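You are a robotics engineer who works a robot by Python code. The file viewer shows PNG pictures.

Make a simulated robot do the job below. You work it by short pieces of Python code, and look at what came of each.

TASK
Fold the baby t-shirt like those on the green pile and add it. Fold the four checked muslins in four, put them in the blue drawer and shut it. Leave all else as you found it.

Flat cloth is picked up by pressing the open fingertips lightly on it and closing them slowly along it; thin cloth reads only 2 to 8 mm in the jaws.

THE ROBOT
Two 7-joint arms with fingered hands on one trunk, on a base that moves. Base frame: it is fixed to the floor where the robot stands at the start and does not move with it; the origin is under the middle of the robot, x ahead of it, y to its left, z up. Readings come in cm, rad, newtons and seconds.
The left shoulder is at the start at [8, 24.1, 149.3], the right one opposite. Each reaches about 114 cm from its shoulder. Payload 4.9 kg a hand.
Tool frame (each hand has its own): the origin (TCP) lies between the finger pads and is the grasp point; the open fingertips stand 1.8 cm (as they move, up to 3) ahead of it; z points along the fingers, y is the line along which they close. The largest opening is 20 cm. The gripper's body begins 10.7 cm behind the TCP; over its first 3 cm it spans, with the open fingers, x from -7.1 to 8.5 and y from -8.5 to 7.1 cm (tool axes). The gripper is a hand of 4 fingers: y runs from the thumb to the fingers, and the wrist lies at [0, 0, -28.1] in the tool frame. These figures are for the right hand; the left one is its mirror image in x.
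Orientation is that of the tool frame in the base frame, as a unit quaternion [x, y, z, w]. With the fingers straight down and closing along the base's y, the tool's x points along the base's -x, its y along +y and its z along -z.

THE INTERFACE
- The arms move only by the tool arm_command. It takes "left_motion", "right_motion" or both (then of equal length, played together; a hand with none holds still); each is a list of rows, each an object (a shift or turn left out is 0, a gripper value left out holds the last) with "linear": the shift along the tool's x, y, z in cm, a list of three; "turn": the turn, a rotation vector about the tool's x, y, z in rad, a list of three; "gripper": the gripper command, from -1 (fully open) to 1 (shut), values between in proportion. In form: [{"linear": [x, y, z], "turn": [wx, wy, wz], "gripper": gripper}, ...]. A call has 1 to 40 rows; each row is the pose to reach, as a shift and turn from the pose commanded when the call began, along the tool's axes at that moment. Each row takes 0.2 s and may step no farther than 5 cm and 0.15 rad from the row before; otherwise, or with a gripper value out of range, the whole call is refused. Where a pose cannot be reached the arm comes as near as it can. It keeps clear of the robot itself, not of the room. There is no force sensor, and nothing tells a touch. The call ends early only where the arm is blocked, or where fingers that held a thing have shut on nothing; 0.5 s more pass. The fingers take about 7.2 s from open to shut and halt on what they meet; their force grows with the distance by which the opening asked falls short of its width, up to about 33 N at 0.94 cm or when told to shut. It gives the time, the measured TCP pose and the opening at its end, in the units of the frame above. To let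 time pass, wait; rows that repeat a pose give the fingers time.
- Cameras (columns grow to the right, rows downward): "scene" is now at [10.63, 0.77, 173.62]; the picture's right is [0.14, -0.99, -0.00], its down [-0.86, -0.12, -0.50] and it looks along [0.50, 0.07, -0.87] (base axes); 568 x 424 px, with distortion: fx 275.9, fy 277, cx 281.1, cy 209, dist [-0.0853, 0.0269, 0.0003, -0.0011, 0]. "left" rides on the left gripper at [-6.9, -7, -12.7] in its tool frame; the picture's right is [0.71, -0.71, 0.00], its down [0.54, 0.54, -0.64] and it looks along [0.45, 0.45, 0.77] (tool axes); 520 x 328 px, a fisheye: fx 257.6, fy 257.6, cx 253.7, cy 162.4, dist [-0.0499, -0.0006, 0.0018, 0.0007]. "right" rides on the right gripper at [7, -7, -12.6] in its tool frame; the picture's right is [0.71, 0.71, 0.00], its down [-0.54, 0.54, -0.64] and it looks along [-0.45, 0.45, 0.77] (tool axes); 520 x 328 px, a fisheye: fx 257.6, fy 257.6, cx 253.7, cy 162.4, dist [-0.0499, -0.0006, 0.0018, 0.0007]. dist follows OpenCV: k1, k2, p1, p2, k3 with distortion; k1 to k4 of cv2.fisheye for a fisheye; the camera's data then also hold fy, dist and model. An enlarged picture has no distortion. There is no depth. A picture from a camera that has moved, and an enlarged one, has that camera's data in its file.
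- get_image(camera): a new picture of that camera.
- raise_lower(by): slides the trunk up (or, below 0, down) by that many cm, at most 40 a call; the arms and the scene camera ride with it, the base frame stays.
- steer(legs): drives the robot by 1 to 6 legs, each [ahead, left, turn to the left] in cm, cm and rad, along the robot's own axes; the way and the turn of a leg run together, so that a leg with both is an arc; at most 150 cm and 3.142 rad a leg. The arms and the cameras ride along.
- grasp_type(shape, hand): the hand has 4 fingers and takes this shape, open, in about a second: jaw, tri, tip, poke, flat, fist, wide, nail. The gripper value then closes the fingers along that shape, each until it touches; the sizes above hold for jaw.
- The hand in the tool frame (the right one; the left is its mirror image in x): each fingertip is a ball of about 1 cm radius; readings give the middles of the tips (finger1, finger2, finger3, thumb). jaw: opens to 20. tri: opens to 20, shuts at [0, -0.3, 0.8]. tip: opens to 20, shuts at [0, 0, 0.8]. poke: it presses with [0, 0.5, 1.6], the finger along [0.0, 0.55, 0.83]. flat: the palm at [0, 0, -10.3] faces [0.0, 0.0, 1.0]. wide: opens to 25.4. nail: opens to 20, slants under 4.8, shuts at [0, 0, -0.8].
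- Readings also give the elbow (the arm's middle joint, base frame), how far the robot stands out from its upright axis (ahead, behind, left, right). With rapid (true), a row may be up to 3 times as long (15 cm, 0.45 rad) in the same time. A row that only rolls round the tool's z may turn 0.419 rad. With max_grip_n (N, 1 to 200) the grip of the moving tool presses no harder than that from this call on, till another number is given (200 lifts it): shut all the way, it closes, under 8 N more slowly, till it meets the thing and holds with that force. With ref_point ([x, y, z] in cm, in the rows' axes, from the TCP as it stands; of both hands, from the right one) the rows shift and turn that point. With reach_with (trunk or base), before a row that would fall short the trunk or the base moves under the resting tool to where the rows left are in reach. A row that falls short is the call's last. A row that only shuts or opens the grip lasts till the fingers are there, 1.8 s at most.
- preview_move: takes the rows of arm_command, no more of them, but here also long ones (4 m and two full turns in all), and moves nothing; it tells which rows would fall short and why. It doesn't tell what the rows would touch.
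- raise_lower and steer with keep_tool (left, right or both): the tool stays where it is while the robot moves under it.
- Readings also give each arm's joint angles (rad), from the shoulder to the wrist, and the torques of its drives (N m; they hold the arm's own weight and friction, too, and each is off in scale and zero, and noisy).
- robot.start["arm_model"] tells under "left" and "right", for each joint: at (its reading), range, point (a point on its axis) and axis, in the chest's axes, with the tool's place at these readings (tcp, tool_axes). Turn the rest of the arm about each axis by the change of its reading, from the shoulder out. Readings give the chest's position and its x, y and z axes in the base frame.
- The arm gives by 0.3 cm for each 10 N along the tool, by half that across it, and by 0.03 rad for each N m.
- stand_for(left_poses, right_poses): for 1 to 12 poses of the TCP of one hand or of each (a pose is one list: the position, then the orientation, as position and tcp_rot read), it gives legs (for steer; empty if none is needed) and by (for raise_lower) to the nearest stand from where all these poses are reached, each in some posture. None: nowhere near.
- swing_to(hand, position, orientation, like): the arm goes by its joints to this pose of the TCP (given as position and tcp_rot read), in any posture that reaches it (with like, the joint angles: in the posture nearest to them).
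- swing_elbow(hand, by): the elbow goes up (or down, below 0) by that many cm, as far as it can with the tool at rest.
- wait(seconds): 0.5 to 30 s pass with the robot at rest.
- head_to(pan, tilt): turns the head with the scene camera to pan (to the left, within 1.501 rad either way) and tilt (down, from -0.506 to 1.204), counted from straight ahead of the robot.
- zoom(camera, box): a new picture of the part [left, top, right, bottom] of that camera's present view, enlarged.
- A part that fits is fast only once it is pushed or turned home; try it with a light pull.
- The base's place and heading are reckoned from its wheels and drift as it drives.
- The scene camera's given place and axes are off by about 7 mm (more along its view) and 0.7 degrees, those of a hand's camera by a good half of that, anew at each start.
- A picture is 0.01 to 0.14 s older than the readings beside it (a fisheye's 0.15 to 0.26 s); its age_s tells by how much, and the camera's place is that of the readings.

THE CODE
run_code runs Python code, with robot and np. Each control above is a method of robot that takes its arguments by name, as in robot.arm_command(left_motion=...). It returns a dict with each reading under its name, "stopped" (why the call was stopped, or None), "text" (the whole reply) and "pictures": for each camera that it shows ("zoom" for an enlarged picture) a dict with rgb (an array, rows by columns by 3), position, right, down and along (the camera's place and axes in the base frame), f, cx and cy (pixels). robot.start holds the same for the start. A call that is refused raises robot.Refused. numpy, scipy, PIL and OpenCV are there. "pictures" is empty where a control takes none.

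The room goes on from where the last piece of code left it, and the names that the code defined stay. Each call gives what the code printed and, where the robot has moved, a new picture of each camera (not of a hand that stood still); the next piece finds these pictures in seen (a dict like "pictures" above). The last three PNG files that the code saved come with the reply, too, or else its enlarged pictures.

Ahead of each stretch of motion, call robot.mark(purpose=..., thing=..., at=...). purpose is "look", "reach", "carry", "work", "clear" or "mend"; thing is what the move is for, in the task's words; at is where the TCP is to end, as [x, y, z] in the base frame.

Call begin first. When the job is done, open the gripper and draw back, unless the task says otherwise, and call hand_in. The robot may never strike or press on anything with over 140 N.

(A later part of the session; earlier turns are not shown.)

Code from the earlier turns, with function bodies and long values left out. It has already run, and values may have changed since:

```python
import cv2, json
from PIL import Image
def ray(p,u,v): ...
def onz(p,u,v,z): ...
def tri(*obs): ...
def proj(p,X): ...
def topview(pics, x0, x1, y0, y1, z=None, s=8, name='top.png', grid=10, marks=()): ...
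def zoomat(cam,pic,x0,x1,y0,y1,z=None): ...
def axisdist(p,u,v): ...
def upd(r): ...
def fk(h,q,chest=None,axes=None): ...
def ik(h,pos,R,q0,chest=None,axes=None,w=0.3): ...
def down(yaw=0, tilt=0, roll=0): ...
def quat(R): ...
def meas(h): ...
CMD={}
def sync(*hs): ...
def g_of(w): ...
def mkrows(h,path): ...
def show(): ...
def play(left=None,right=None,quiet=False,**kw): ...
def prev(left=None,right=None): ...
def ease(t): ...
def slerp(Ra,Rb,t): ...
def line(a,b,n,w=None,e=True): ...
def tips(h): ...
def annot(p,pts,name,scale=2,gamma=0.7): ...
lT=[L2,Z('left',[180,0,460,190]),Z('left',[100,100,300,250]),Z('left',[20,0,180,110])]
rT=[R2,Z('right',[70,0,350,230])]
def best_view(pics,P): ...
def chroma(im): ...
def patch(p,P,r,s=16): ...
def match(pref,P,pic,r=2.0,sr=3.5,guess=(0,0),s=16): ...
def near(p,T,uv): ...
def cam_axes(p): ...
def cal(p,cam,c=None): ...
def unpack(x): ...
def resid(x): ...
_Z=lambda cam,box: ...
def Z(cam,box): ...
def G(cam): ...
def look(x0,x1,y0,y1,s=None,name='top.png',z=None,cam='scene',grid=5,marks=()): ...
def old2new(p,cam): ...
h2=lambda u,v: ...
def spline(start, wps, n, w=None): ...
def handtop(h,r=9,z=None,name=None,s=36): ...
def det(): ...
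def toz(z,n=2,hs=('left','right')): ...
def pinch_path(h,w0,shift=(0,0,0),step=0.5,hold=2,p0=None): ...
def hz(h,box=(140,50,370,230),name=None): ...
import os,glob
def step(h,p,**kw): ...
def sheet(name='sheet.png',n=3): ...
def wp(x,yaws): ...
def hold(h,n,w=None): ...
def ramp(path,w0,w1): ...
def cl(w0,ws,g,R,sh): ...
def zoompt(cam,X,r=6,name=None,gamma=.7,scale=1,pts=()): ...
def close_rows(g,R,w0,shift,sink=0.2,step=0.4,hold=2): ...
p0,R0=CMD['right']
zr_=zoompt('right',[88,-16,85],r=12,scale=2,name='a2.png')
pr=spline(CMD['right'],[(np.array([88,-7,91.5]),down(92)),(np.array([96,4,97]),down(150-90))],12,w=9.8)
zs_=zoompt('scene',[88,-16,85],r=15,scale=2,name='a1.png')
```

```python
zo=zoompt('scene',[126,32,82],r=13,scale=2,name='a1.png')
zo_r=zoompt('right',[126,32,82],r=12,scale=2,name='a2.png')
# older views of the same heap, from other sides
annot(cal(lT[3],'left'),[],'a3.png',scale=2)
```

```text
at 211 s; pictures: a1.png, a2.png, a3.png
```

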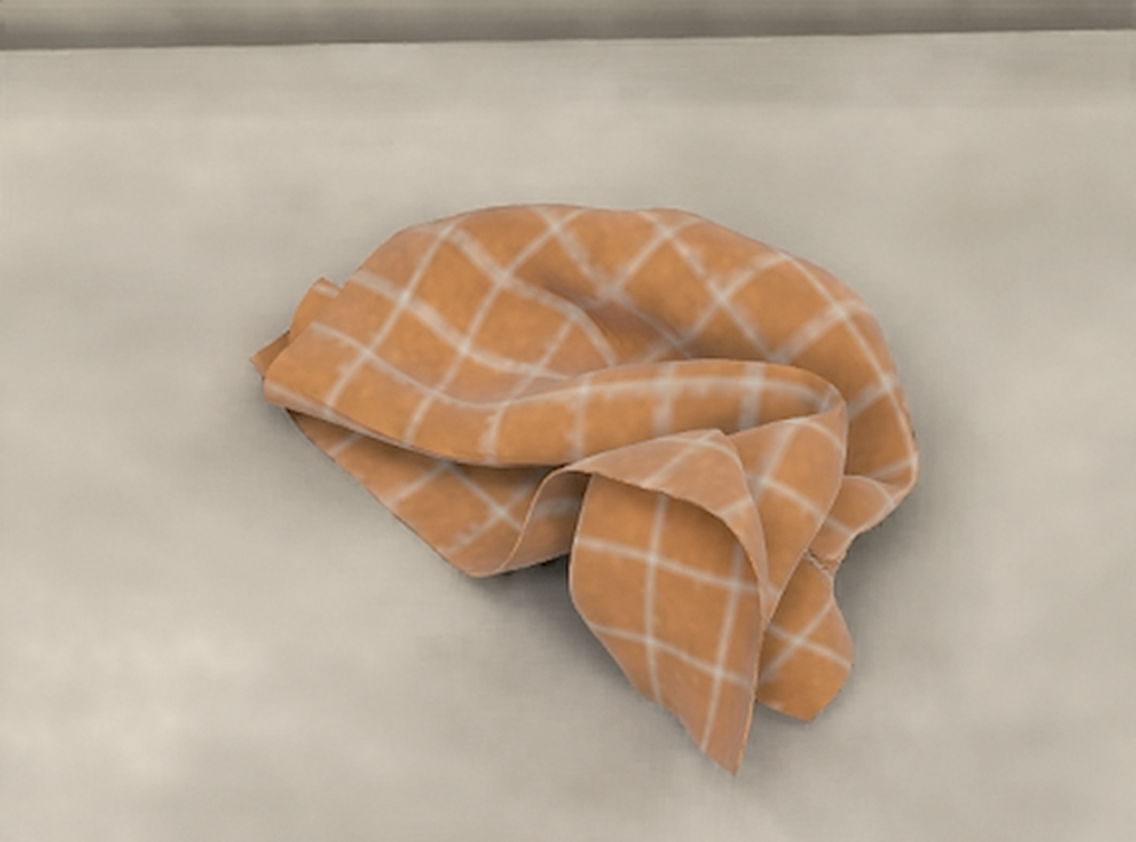

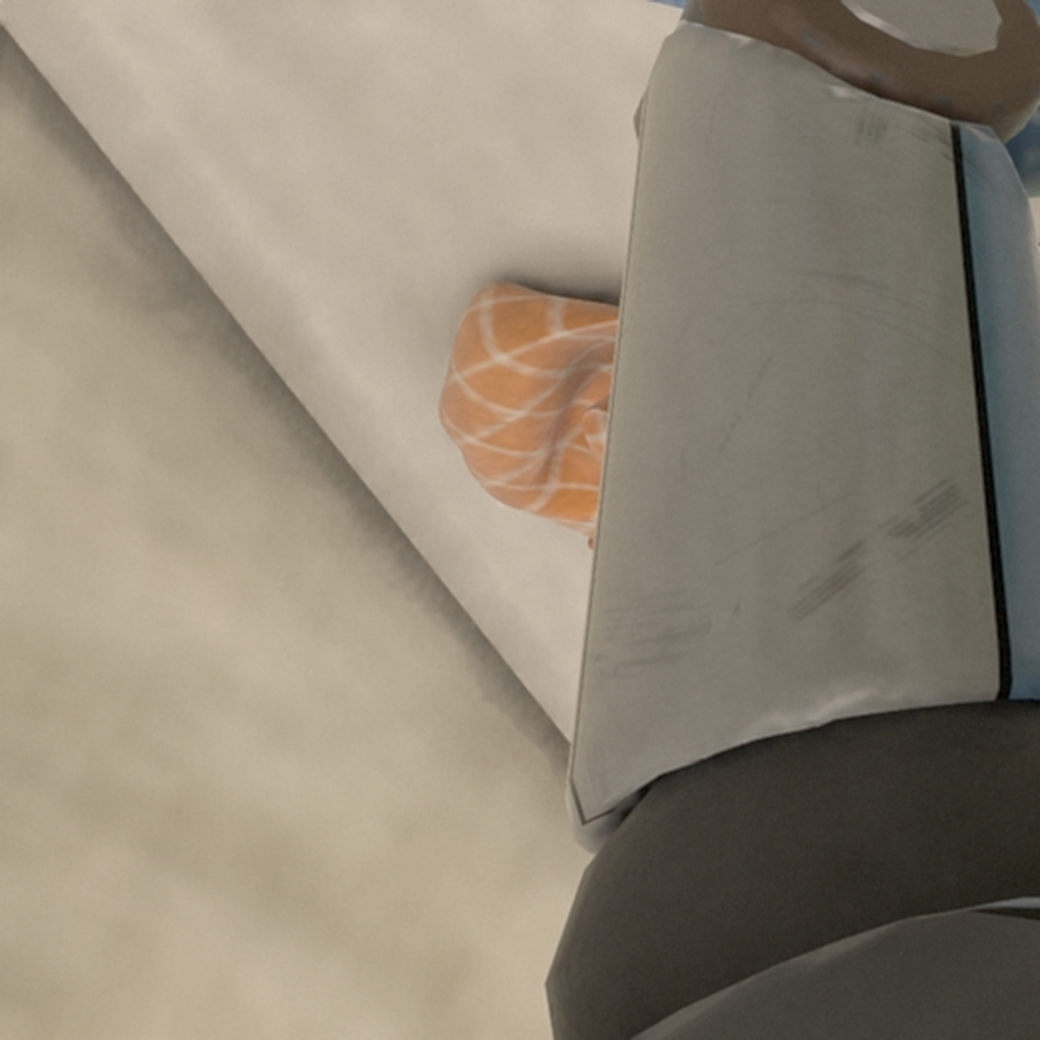

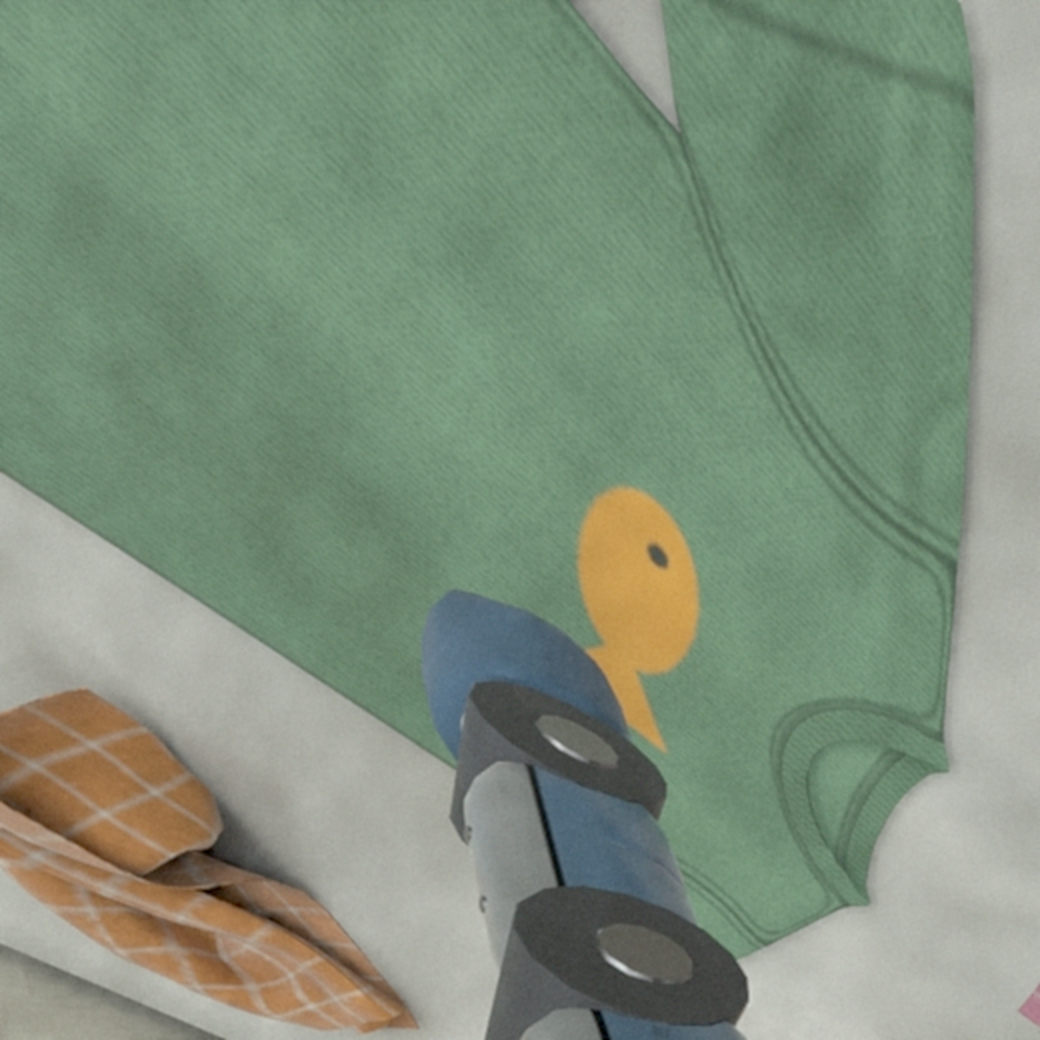

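```python
def loadpic(n):
    j=json.load(open('pics/%s.json'%n)); j={k:(np.array(v) if isinstance(v,list) else v) for k,v in j.items()}
    j['rgb']=np.array(Image.open('pics/%s.png'%n).convert('RGB')); return j
fs=sorted(f[:-5] for f in os.listdir('pics') if f.endswith('_right.json'))
cands=[]
for n in fs:
    try: p=loadpic(n)
    except Exception as e: continue
    uv=proj(p,[[126,32,82]])[0]; D=np.linalg.norm(p['position']-[126,32,82])
    if 30<uv[0]<490 and 25<uv[1]<250: cands.append((round(D,1),n,uv.round()))
print(sorted(cands,key=lambda c:c[0])[:14])
```

```text
[(np.float64(28.2), '166_right', array([ 34., 164.])), (np.float64(28.2), '168_right', array([ 34., 164.])), (np.float64(31.3), '157_right', array([52., 96.])), (np.float64(31.3), '160_right', array([52., 96.])), (np.float64(32.7), '181_right', array([ 58., 107.])), (np.float64(45.5), '213_right', array([101., 243.])), (np.float64(54.1), '275_right', array([ 69., 186.])), (np.float64(54.1), '278_right', array([ 69., 186.])), (np.float64(57.6), '104_right', array([ 68., 190.])), (np.float64(57.6), '107_right', array([ 68., 190.])), (np.float64(63.8), '252_right', array([203., 247.])), (np.float64(79.3), '259_right', array([248., 237.]))]
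at 211 s; pictures: none, as the robot has not moved
```

```python
PV=[cal(loadpic(n),'right') for n in('166_right','157_right','181_right')]
def virt(p,X,r,size=560,up=(1,0,0)):
    # pinhole re-rendering of picture p aimed at X
    a=np.array(X,float)-p['position']; D=np.linalg.norm(a); a/=D
    rt=np.cross(a,np.array(up,float)); rt/=np.linalg.norm(rt); dn=np.cross(a,rt); f=size/2/(r/D)
    u,v=np.meshgrid(np.arange(size)-size/2,np.arange(size)-size/2)
    P=p['position']+a+u.reshape(-1,1)/f*rt+v.reshape(-1,1)/f*dn
    uv=proj(p,P).reshape(size,size,2).astype(np.float32)
    return dict(rgb=cv2.remap(p['rgb'],uv[...,0],uv[...,1],cv2.INTER_CUBIC),position=p['position'],right=rt,down=dn,along=a,f=f,cx=size/2,cy=size/2,cal=True)
VV=[virt(p,[125,31,82],11) for p in PV]
Image.fromarray(np.hstack([v['rgb'] for v in VV])).save('a1.png')
vr=virt(cal(rT[1],'right'),[125,31,82],11,size=800); Image.fromarray(vr['rgb']).save('a2.png')
```

```text
at 211 s; pictures: a1.png, a2.png
```

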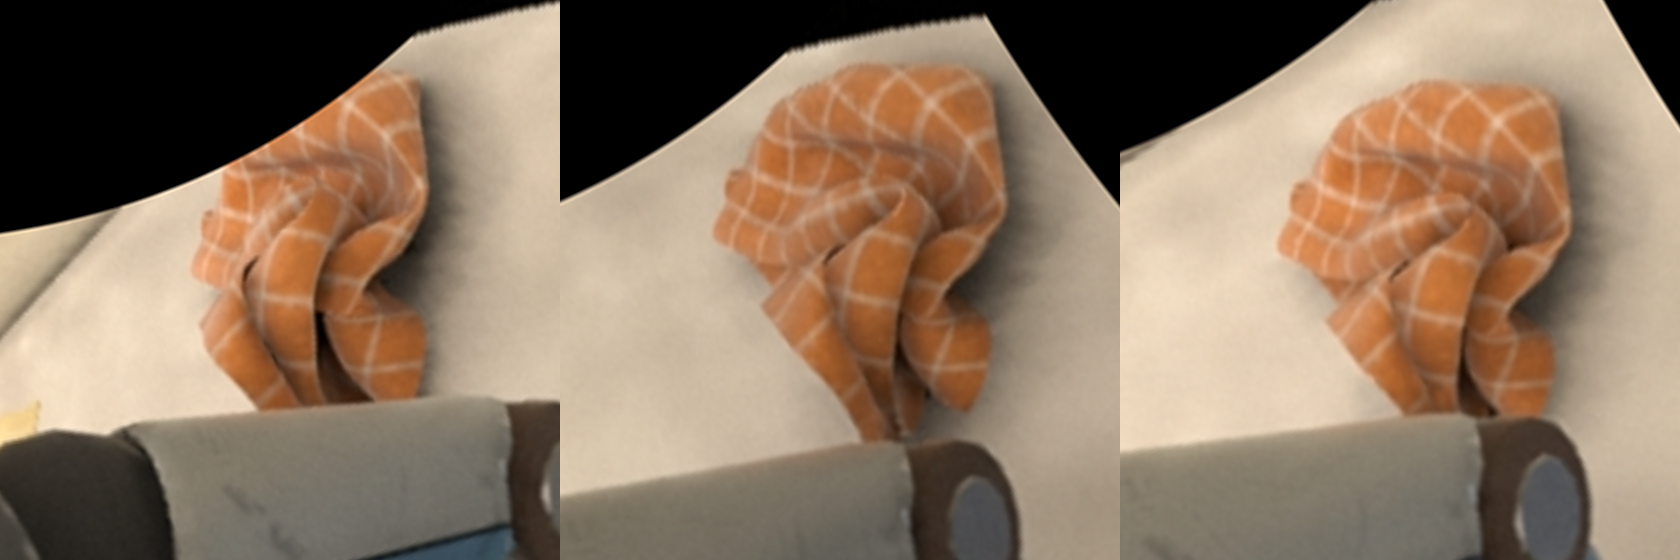

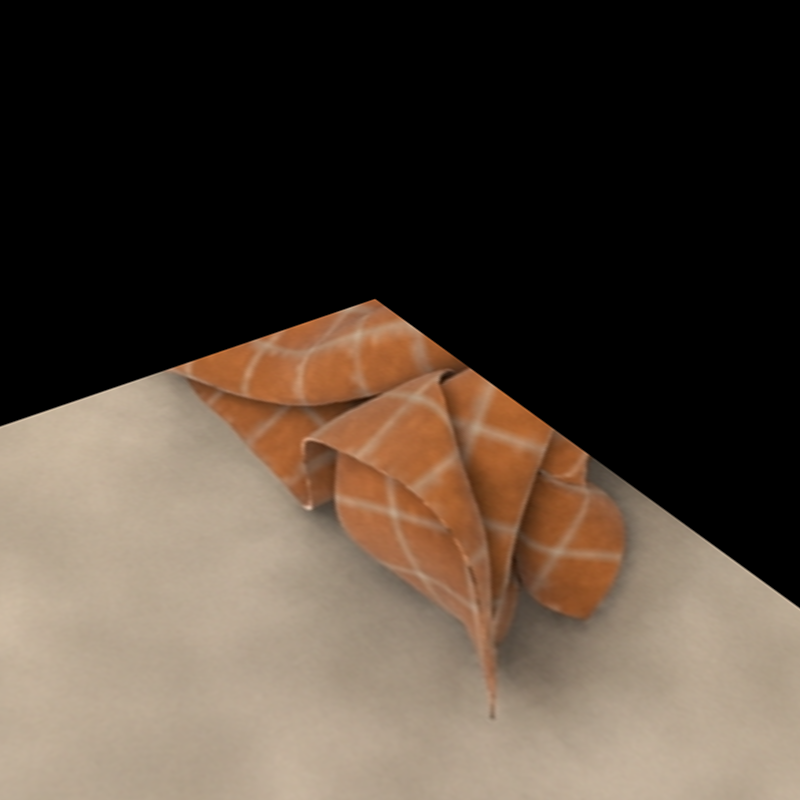

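```python
print('tip',tri((zo,*h2(737,775)),(vr,492,718)))
print('arch',tri((zo,*h2(572,467)),(vr,308,438)))
print('low',tri((zo,*h2(480,575)),(vr,308,510)))
print('crest',tri((zo,*h2(718,430)),(vr,445,371)))
print('other',tri((zo,*h2(808,721)),(vr,583,618)))
l3=cal(lT[3],'left')
print('tip L',tri((zo,*h2(737,775)),(l3,*h2(85,690))), 'left corner',tri((zo,*h2(250,358)),(l3,*h2(417,1028))))
print('cross1',tri((zo,*h2(720,675)),(l3,*h2(95,745))),tri((zo,*h2(650,641)),(l3,*h2(162,796))))
```

```text
tip (array([115.9 ,  28.59,  81.98]), [0.05, 0.05])
arch (array([122.74,  32.35,  84.94]), [0.02, 0.02])
low (array([122.8 ,  34.35,  80.67]), [0.04, 0.04])
crest (array([124.17,  28.77,  84.55]), [0.01, 0.01])
other (array([118.68,  26.6 ,  80.35]), [0.05, 0.05])
tip L (array([116.04,  28.59,  81.95]), [0.14, 0.14]) left corner (array([130.12,  40.02,  80.38]), [0.06, 0.06])
cross1 (array([118.7 ,  28.86,  82.25]), [0.1, 0.1]) (array([120.11,  30.44,  81.77]), [0.12, 0.12])
at 211 s; pictures: none, as the robot has not moved
```

```python
gR=np.array([117.7,28.7,82.55]); RR=down(-12,-4)
robot.mark(purpose='reach',thing='orange muslin',at=gR.tolist())
p=ramp(spline(CMD['right'],[(gR+[-6,-4,8],down(0,-4)),(gR+[-1,0,2.5],RR),(gR,RR)],20),9.8,3.2)
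r=prev(right=p)
ims=[]
if 'every row' in r['text']:
    step('right',p); sheet(n=1)
```

```text
every row is in reach
right fingertips at the last pose, as now bent (base frame): [[103.3, 31.7, 82.8], [119.0, 34.4, 81.7], [131.8, 25.7, 84.8], [116.5, 23.0, 81.7]]
z 82.44 w 3.51 [0.04 2.05 0.45] [ 0.   -2.31  0.65] [14.15 -0.1  -0.9 ]
at 215 s; pictures: scene, right, sheet.png
```

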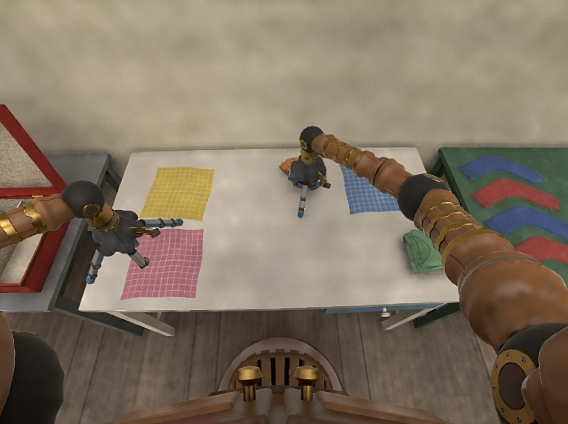

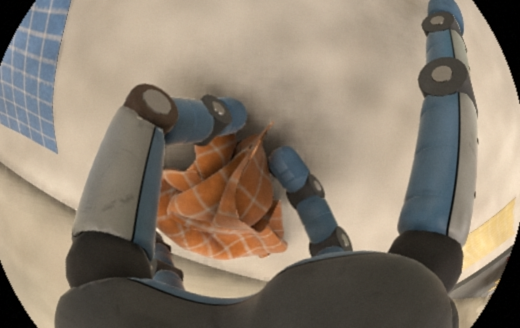

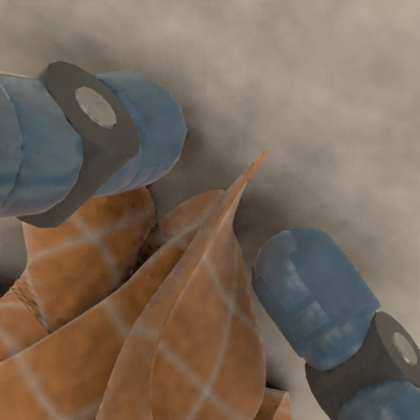

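```python
ims=[]
g=np.array([117.55,28.7,82.6])
step('right',[(g,RR,w) for w in(2.6,2.0,1.5,0,0)])
robot.mark(purpose='work',thing='orange muslin',at=[112,24,96])
step('right',spline(CMD['right'],[(np.array([116,27.5,88.]),RR),(np.array([111,24,97.]),down(-20))],12))
sheet(n=2); zoompt('scene',[118,30,86],r=20,scale=2,name='a1.png');
```

```text
z 82.54 w 0.33 [0.02 0.73 0.69] [ 0.03 -1.09  0.76] [11.65  0.02  0.58]
z 96.98 w 0.33 [0.02 0.73 0.69] [ 0.03 -1.09  0.76] [11.65  0.02  0.58]
at 223 s; pictures: scene, right, sheet.png, a1.png
```

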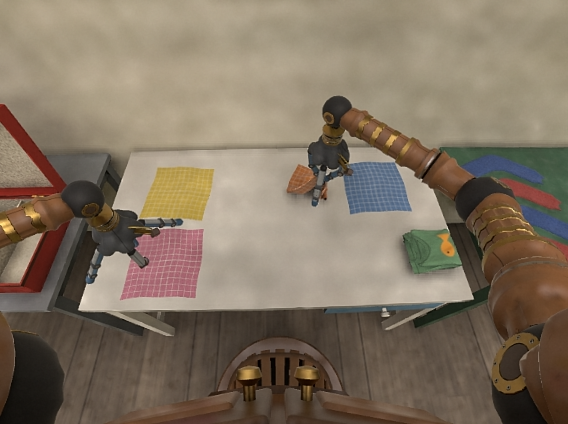

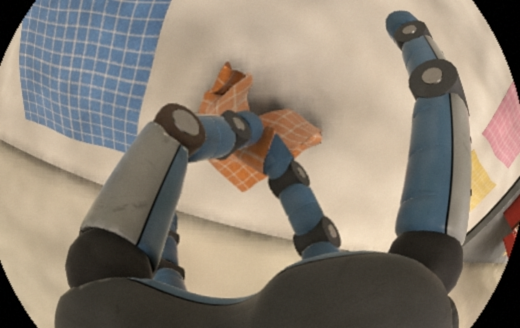

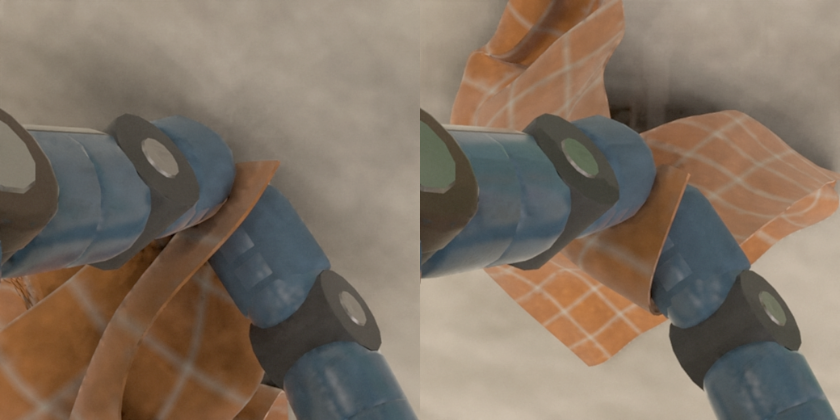

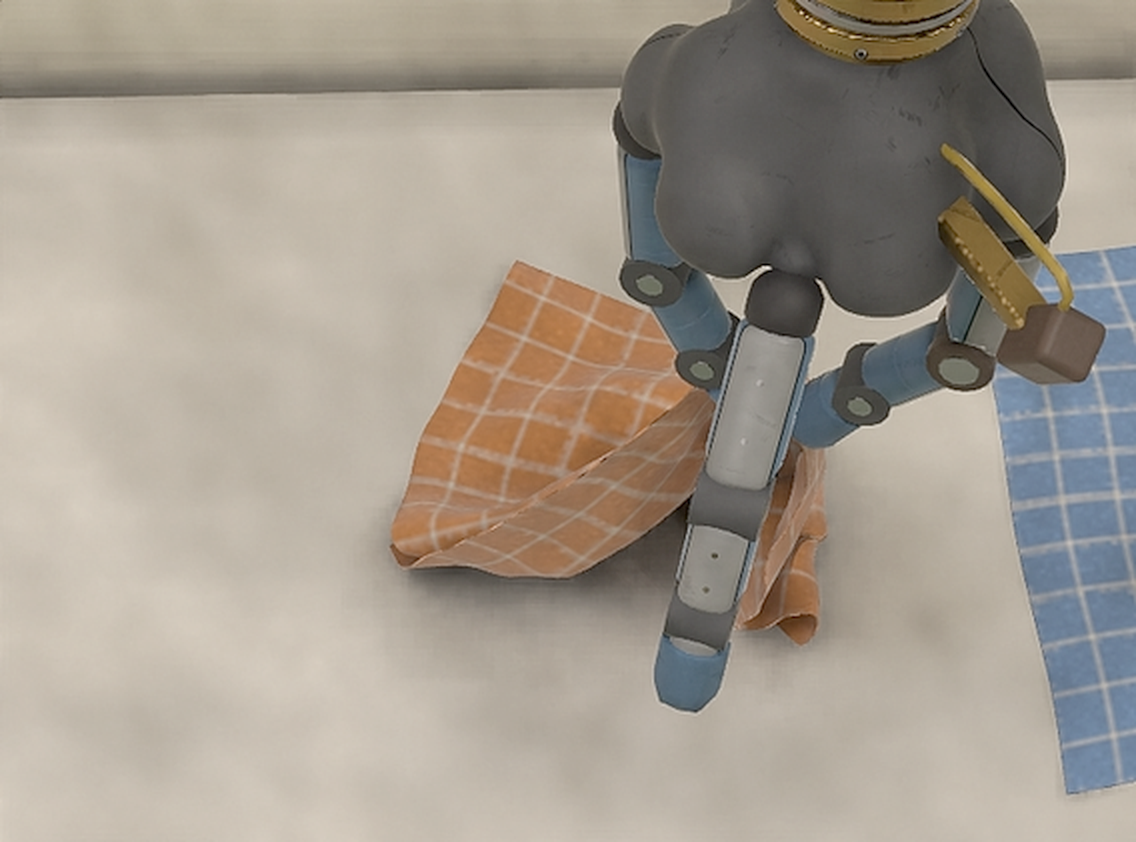

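```python
robot.mark(purpose='work',thing='orange muslin',at=[101,20,112])
play(right=spline(CMD['right'],[(np.array([107,22.5,106.]),down(-30)),(np.array([101,20,112.]),down(-45))],14))
zs_=zoompt('scene',[104,24,94],r=22,scale=2,name='a1.png'); zr_=hz('right',box=(120,20,400,250))
```

```text
left pos [81.98 81.94 98.03] err [-0.02 -0.06  0.03] w 4.96 q [ 1.53  1.4  -2.08  2.21  1.1  -1.28  1.5 ] elb [51.4, 107.2, 139.6]
right pos [100.94  19.9  111.99] err [-0.06 -0.1  -0.01] w 0.33 q [ 0.85  1.24 -1.52  1.94  1.27 -1.73  0.27] elb [76.7, -13.8, 134.8]
at 226 s; pictures: scene, right, a1.png, right.png
```

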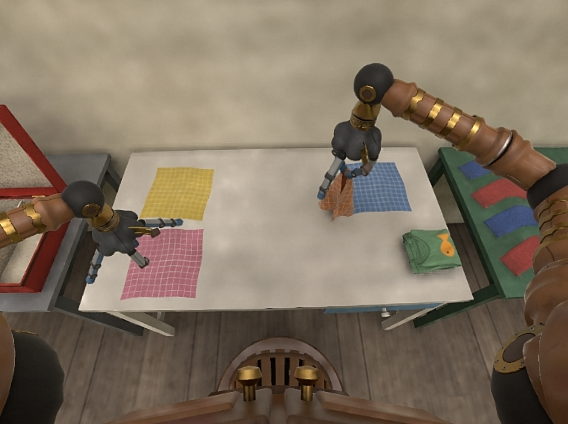

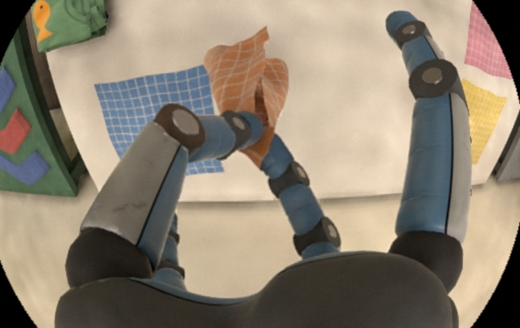

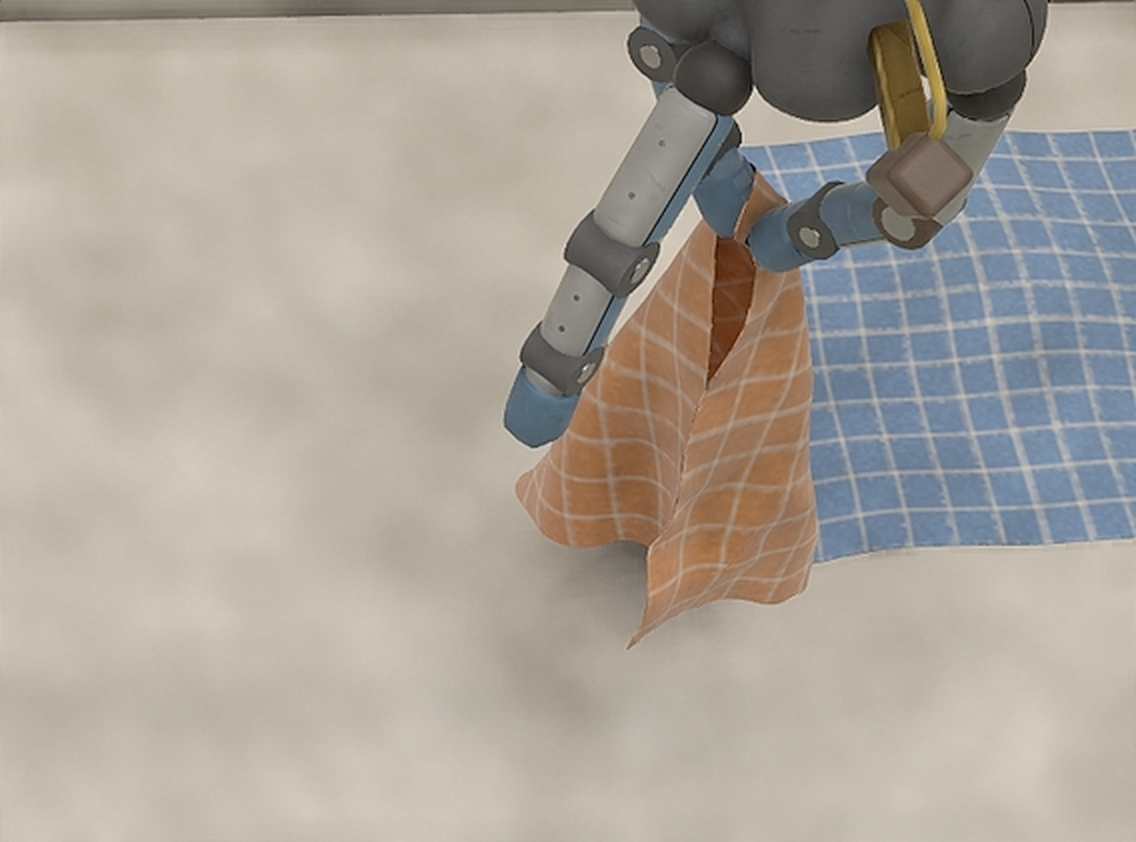

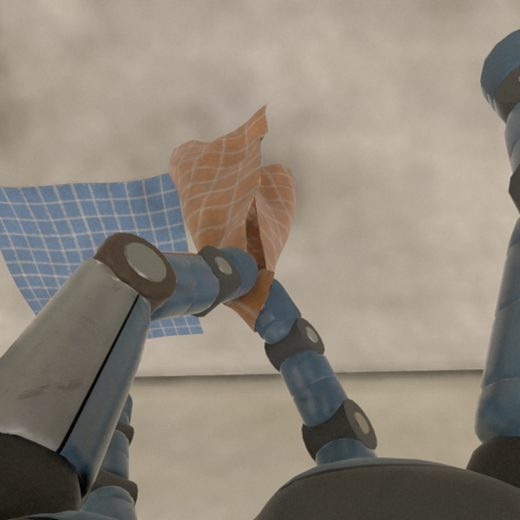

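```python
print(tri((zs_,*h2(627,650)),(zr_,266,106)))
robot.mark(purpose='work',thing='orange muslin',at=[94,16,88])
pr=spline(CMD['right'],[(np.array([98,34,116.]),down(-50)),(np.array([96,44,114.]),down(-55)),(np.array([95,41,105.]),down(-60)),(np.array([94.5,29,94.]),down(-70)),(np.array([94,16,88.]),down(-80))],32)
r=prev(right=pr)
if 'every row' in r['text']:
    play(right=pr); look(76,118,8,60,z=80.3)
```

```text
(array([97.1 , 21.29, 87.64]), [0.4, 0.4])
every row is in reach
right fingertips at the last pose, as now bent (base frame): [[92.0, 27.4, 87.3], [94.7, 16.1, 87.2], [96.0, 4.6, 87.3], [92.9, 15.8, 87.2]]
left pos [81.98 81.92 98.05] err [-0.02 -0.08  0.05] w 4.96 q [ 1.53  1.4  -2.08  2.21  1.11 -1.28  1.5 ] elb [51.4, 107.2, 139.5]
right pos [93.98 15.92 87.98] err [-0.02 -0.08 -0.02] w 0.33 q [ 1.06  1.03 -1.95  1.86  0.94 -1.41  0.78] elb [67.6, -15.4, 124.9]
scale 21
at 233 s; pictures: scene, right, top.png
```

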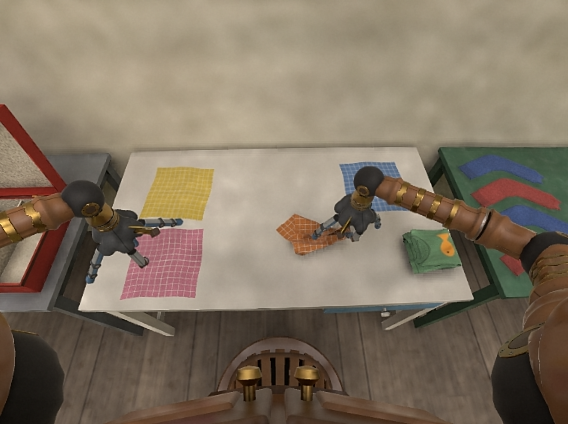

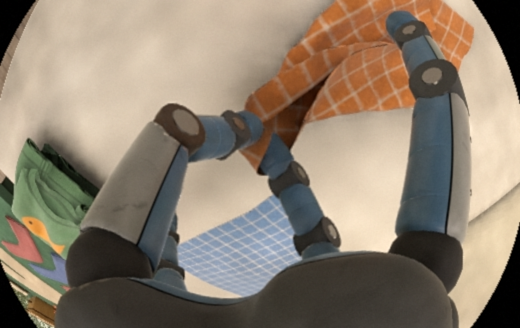

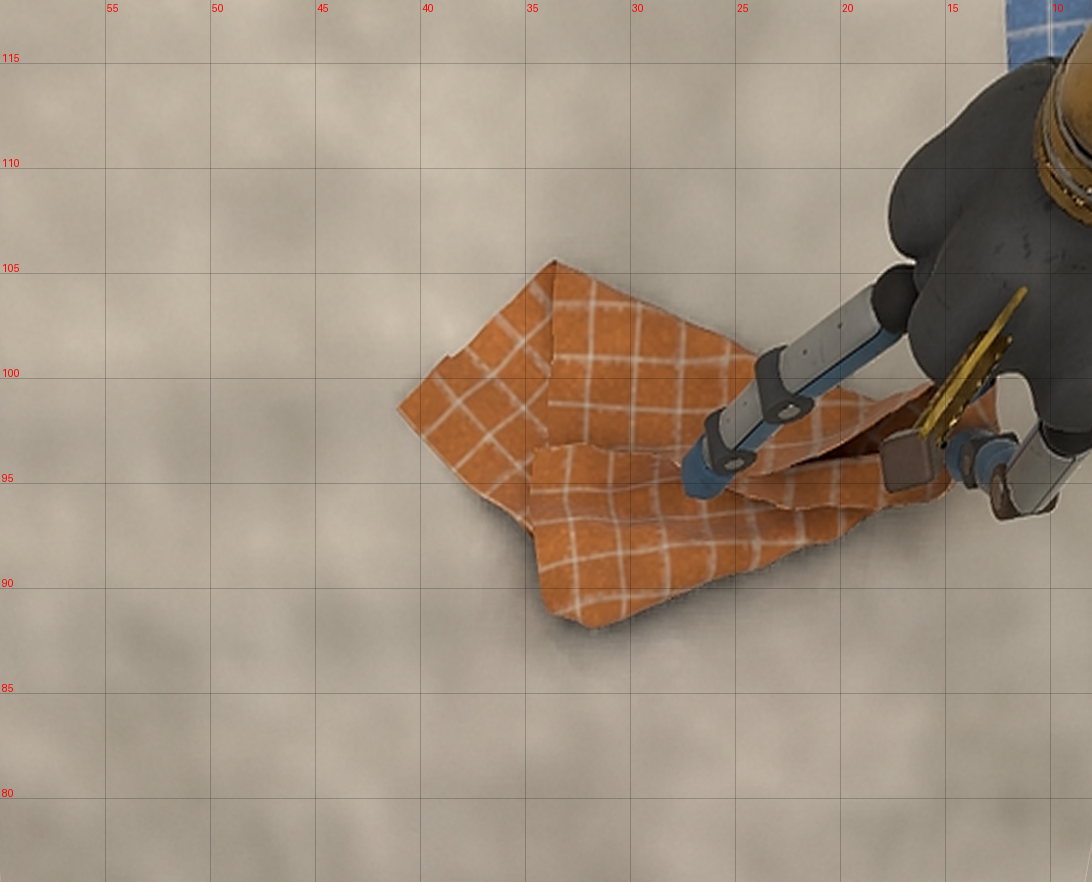

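```python
zs_=zoompt('scene',[97,28,81],r=15,scale=2,name='a1.png'); zr_=zoompt('right',[97,30,81],r=11,scale=2,name='a2.png')
```

```text
at 233 s; pictures: a1.png, a2.png
```

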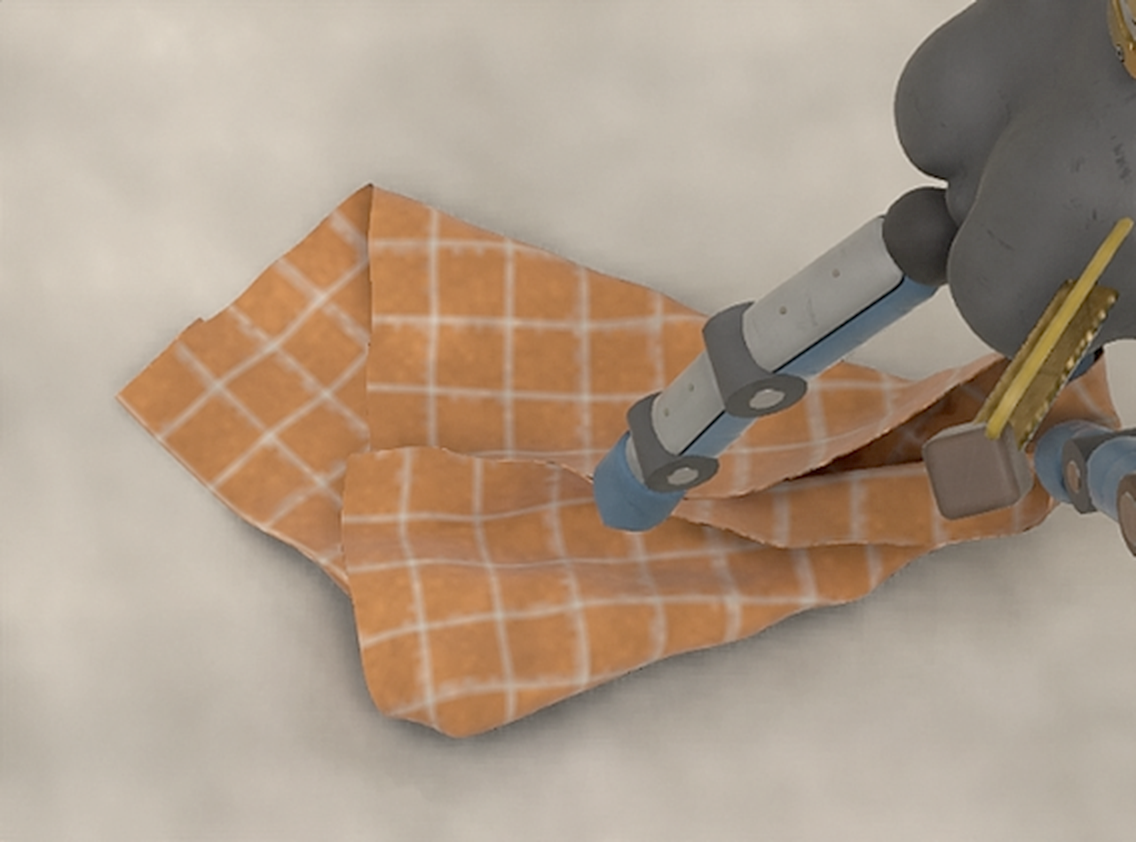

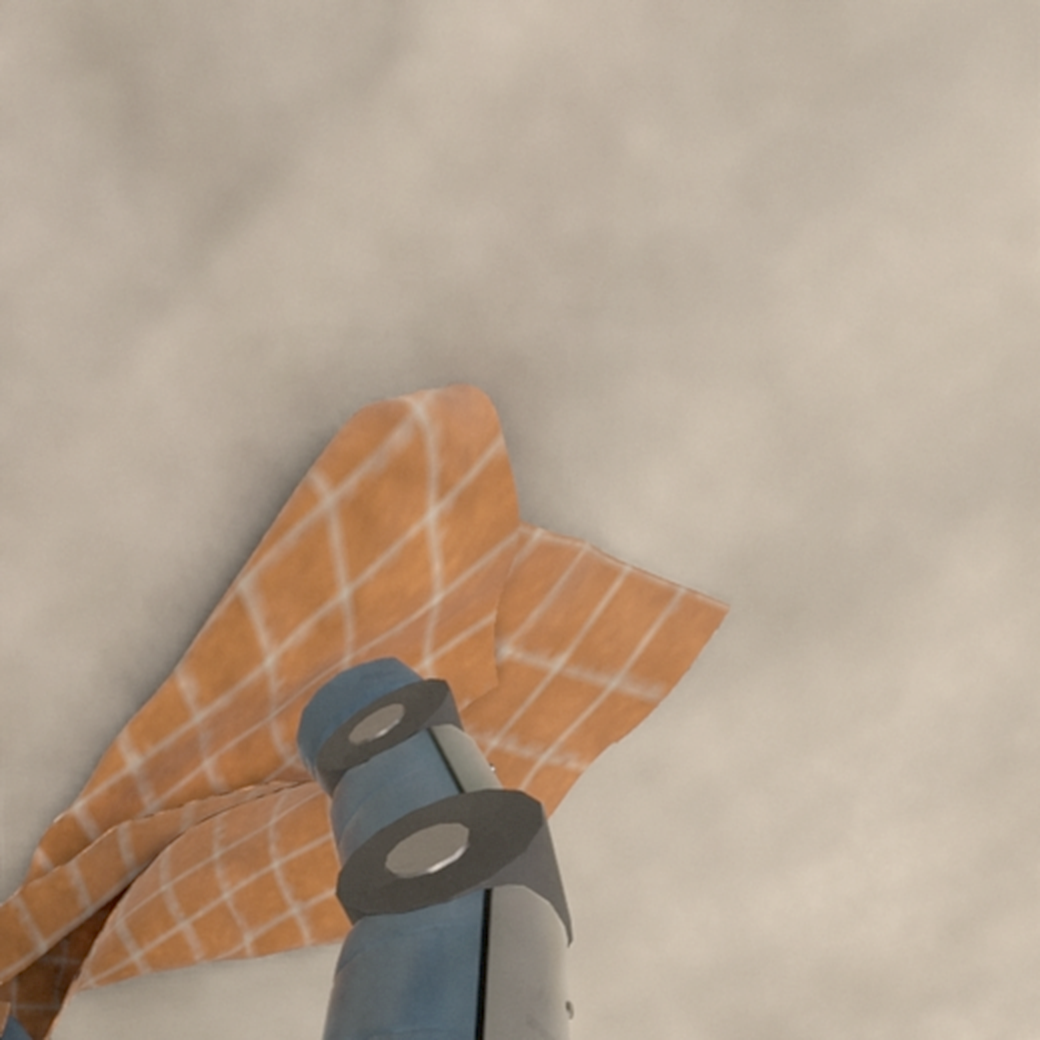

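```python
for n,a,b in [('near corner',(346,458),(497,686)),('opp corner',(118,398),(729,606)),('cross',(407,520),(432,660)),('cross2',(412,567),(437,598)),('cross3',(422,628),(434,512)),('cross4',(430,697),(420,410)),('edge',(360,643),(500,440)),('fold tip',(460,737),(352,414))]:
    print(n,tri((zs_,*h2(*a)),(zr_,*h2(*b))))
```

```text
near corner (array([96.18, 34.57, 80.85]), [0.02, 0.02])
opp corner (array([98.41, 41.01, 80.09]), [0.1, 0.1])
cross (array([94.25, 32.92, 80.83]), [0.02, 0.02])
cross2 (array([92.56, 32.87, 81.32]), [0.04, 0.04])
cross3 (array([90.51, 32.69, 81.75]), [0.07, 0.07])
cross4 (array([88.44, 32.54, 81.8 ]), [0.11, 0.11])
edge (array([90.17, 34.35, 81.42]), [0.12, 0.12])
fold tip (array([87.67, 31.69, 80.88]), [0.11, 0.11])
at 233 s; pictures: none, as the robot has not moved
```

```python
robot.mark(purpose='reach',thing='orange muslin',at=[95,48,99])
pr=spline(CMD['right'],[(np.array([95,22,100.]),down(-88)),(np.array([95,24,122.]),down(-110))],24)
pl=spline(CMD['left'],[(np.array([88,68,100.]),down(-75,-35)),(np.array([95,48,99.]),down(-90,-85))],24,w=5)
r=prev(left=pl,right=pr)
if 'every row' in r['text']:
    play(left=pl,right=pr); zs_=zoompt('scene',[95,26,102],r=20,scale=2,name='a1.png'); zl_=zoompt('left',[95,26,100],r=16,scale=2,name='a2.png')
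```

```text
every row is in reach
left fingertips at the last pose, as now bent (base frame): [[95.0, 47.9, 113.4], [98.5, 47.2, 98.9], [95.0, 50.5, 84.6], [91.5, 47.1, 98.9]]
right fingertips at the last pose, as now bent (base frame): [[98.9, 34.8, 121.3], [95.6, 23.7, 121.2], [91.0, 13.0, 121.3], [93.9, 24.3, 121.2]]
left pos [94.97 47.86 98.99] err [-0.03 -0.14 -0.01] w 4.96 q [ 1.33  0.63 -1.77  1.49  2.17 -1.2  -0.17] elb [56.2, 87.6, 112.5]
right pos [ 94.96  23.87 121.96] err [-0.04 -0.13 -0.04] w 0.33 q [ 0.82  1.47 -1.48  2.12  1.53 -1.7   1.64] elb [79.1, -14.4, 144.9]
at 239 s; pictures: scene, right, left, a1.png, a2.png
```

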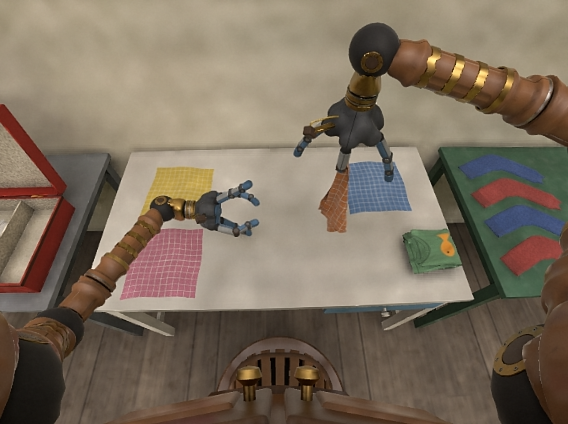

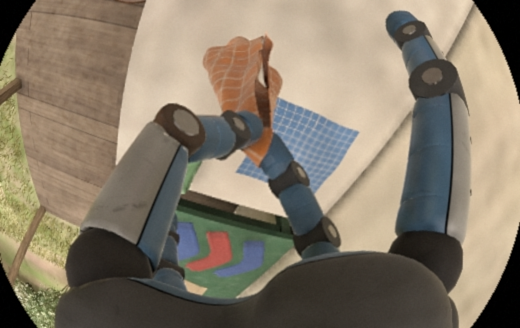

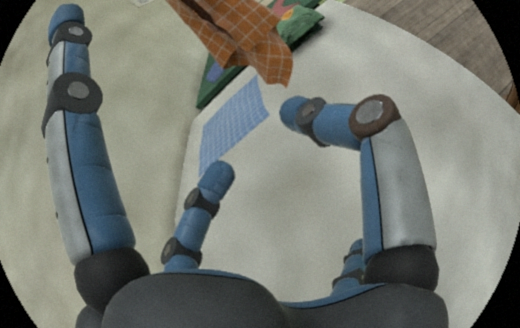

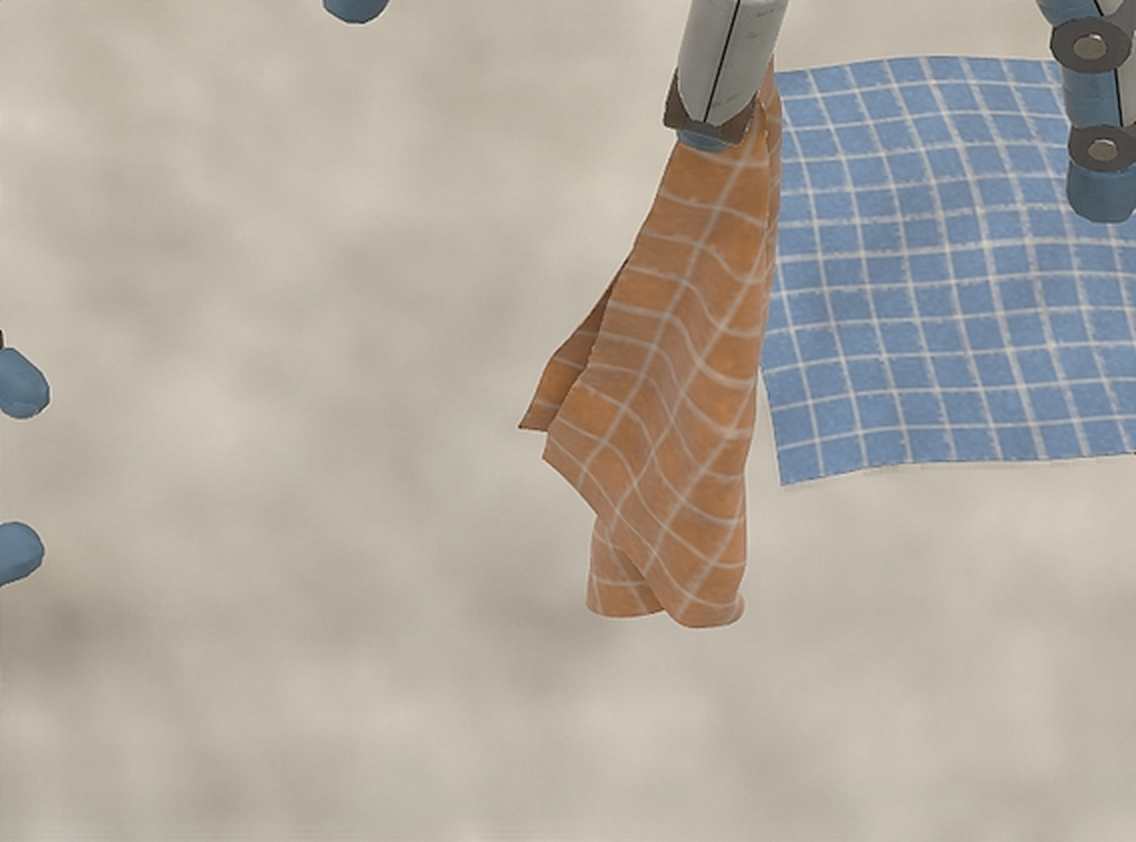

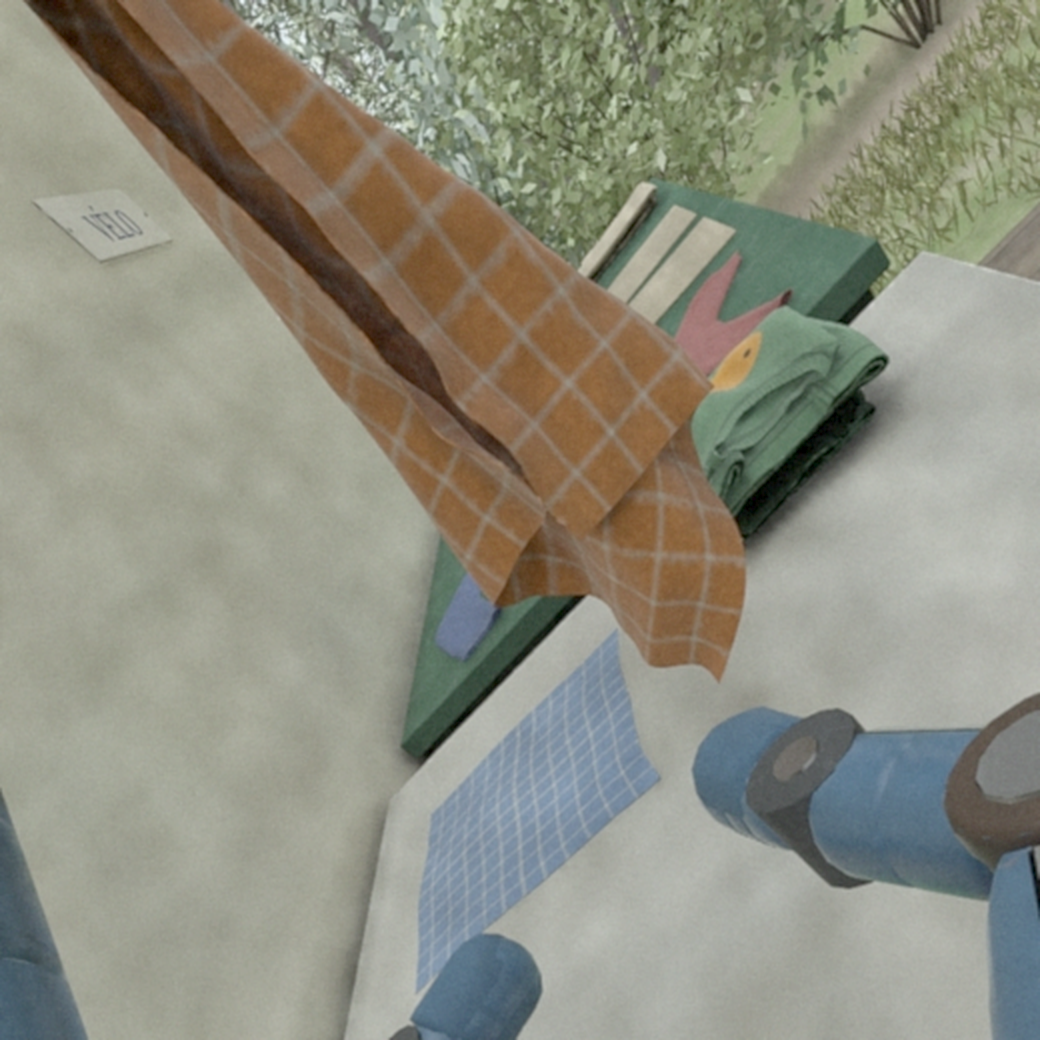

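```python
print('near',tri((zs_,*h2(543,458)),(zl_,*h2(585,535))))
print('far',tri((zs_,*h2(519,428)),(zl_,*h2(548,512))))
zr_=zoompt('right',[95,28,99],r=7,scale=2,name='a1.png'); zl2_=zoompt('left',[95,29,98.5],r=6,scale=2,name='a2.png')
```

```text
near (array([95.1 , 26.46, 98.66]), [0.38, 0.38])
far (array([ 95.28,  27.58, 100.47]), [0.44, 0.44])
at 240 s; pictures: a1.png, a2.png
```

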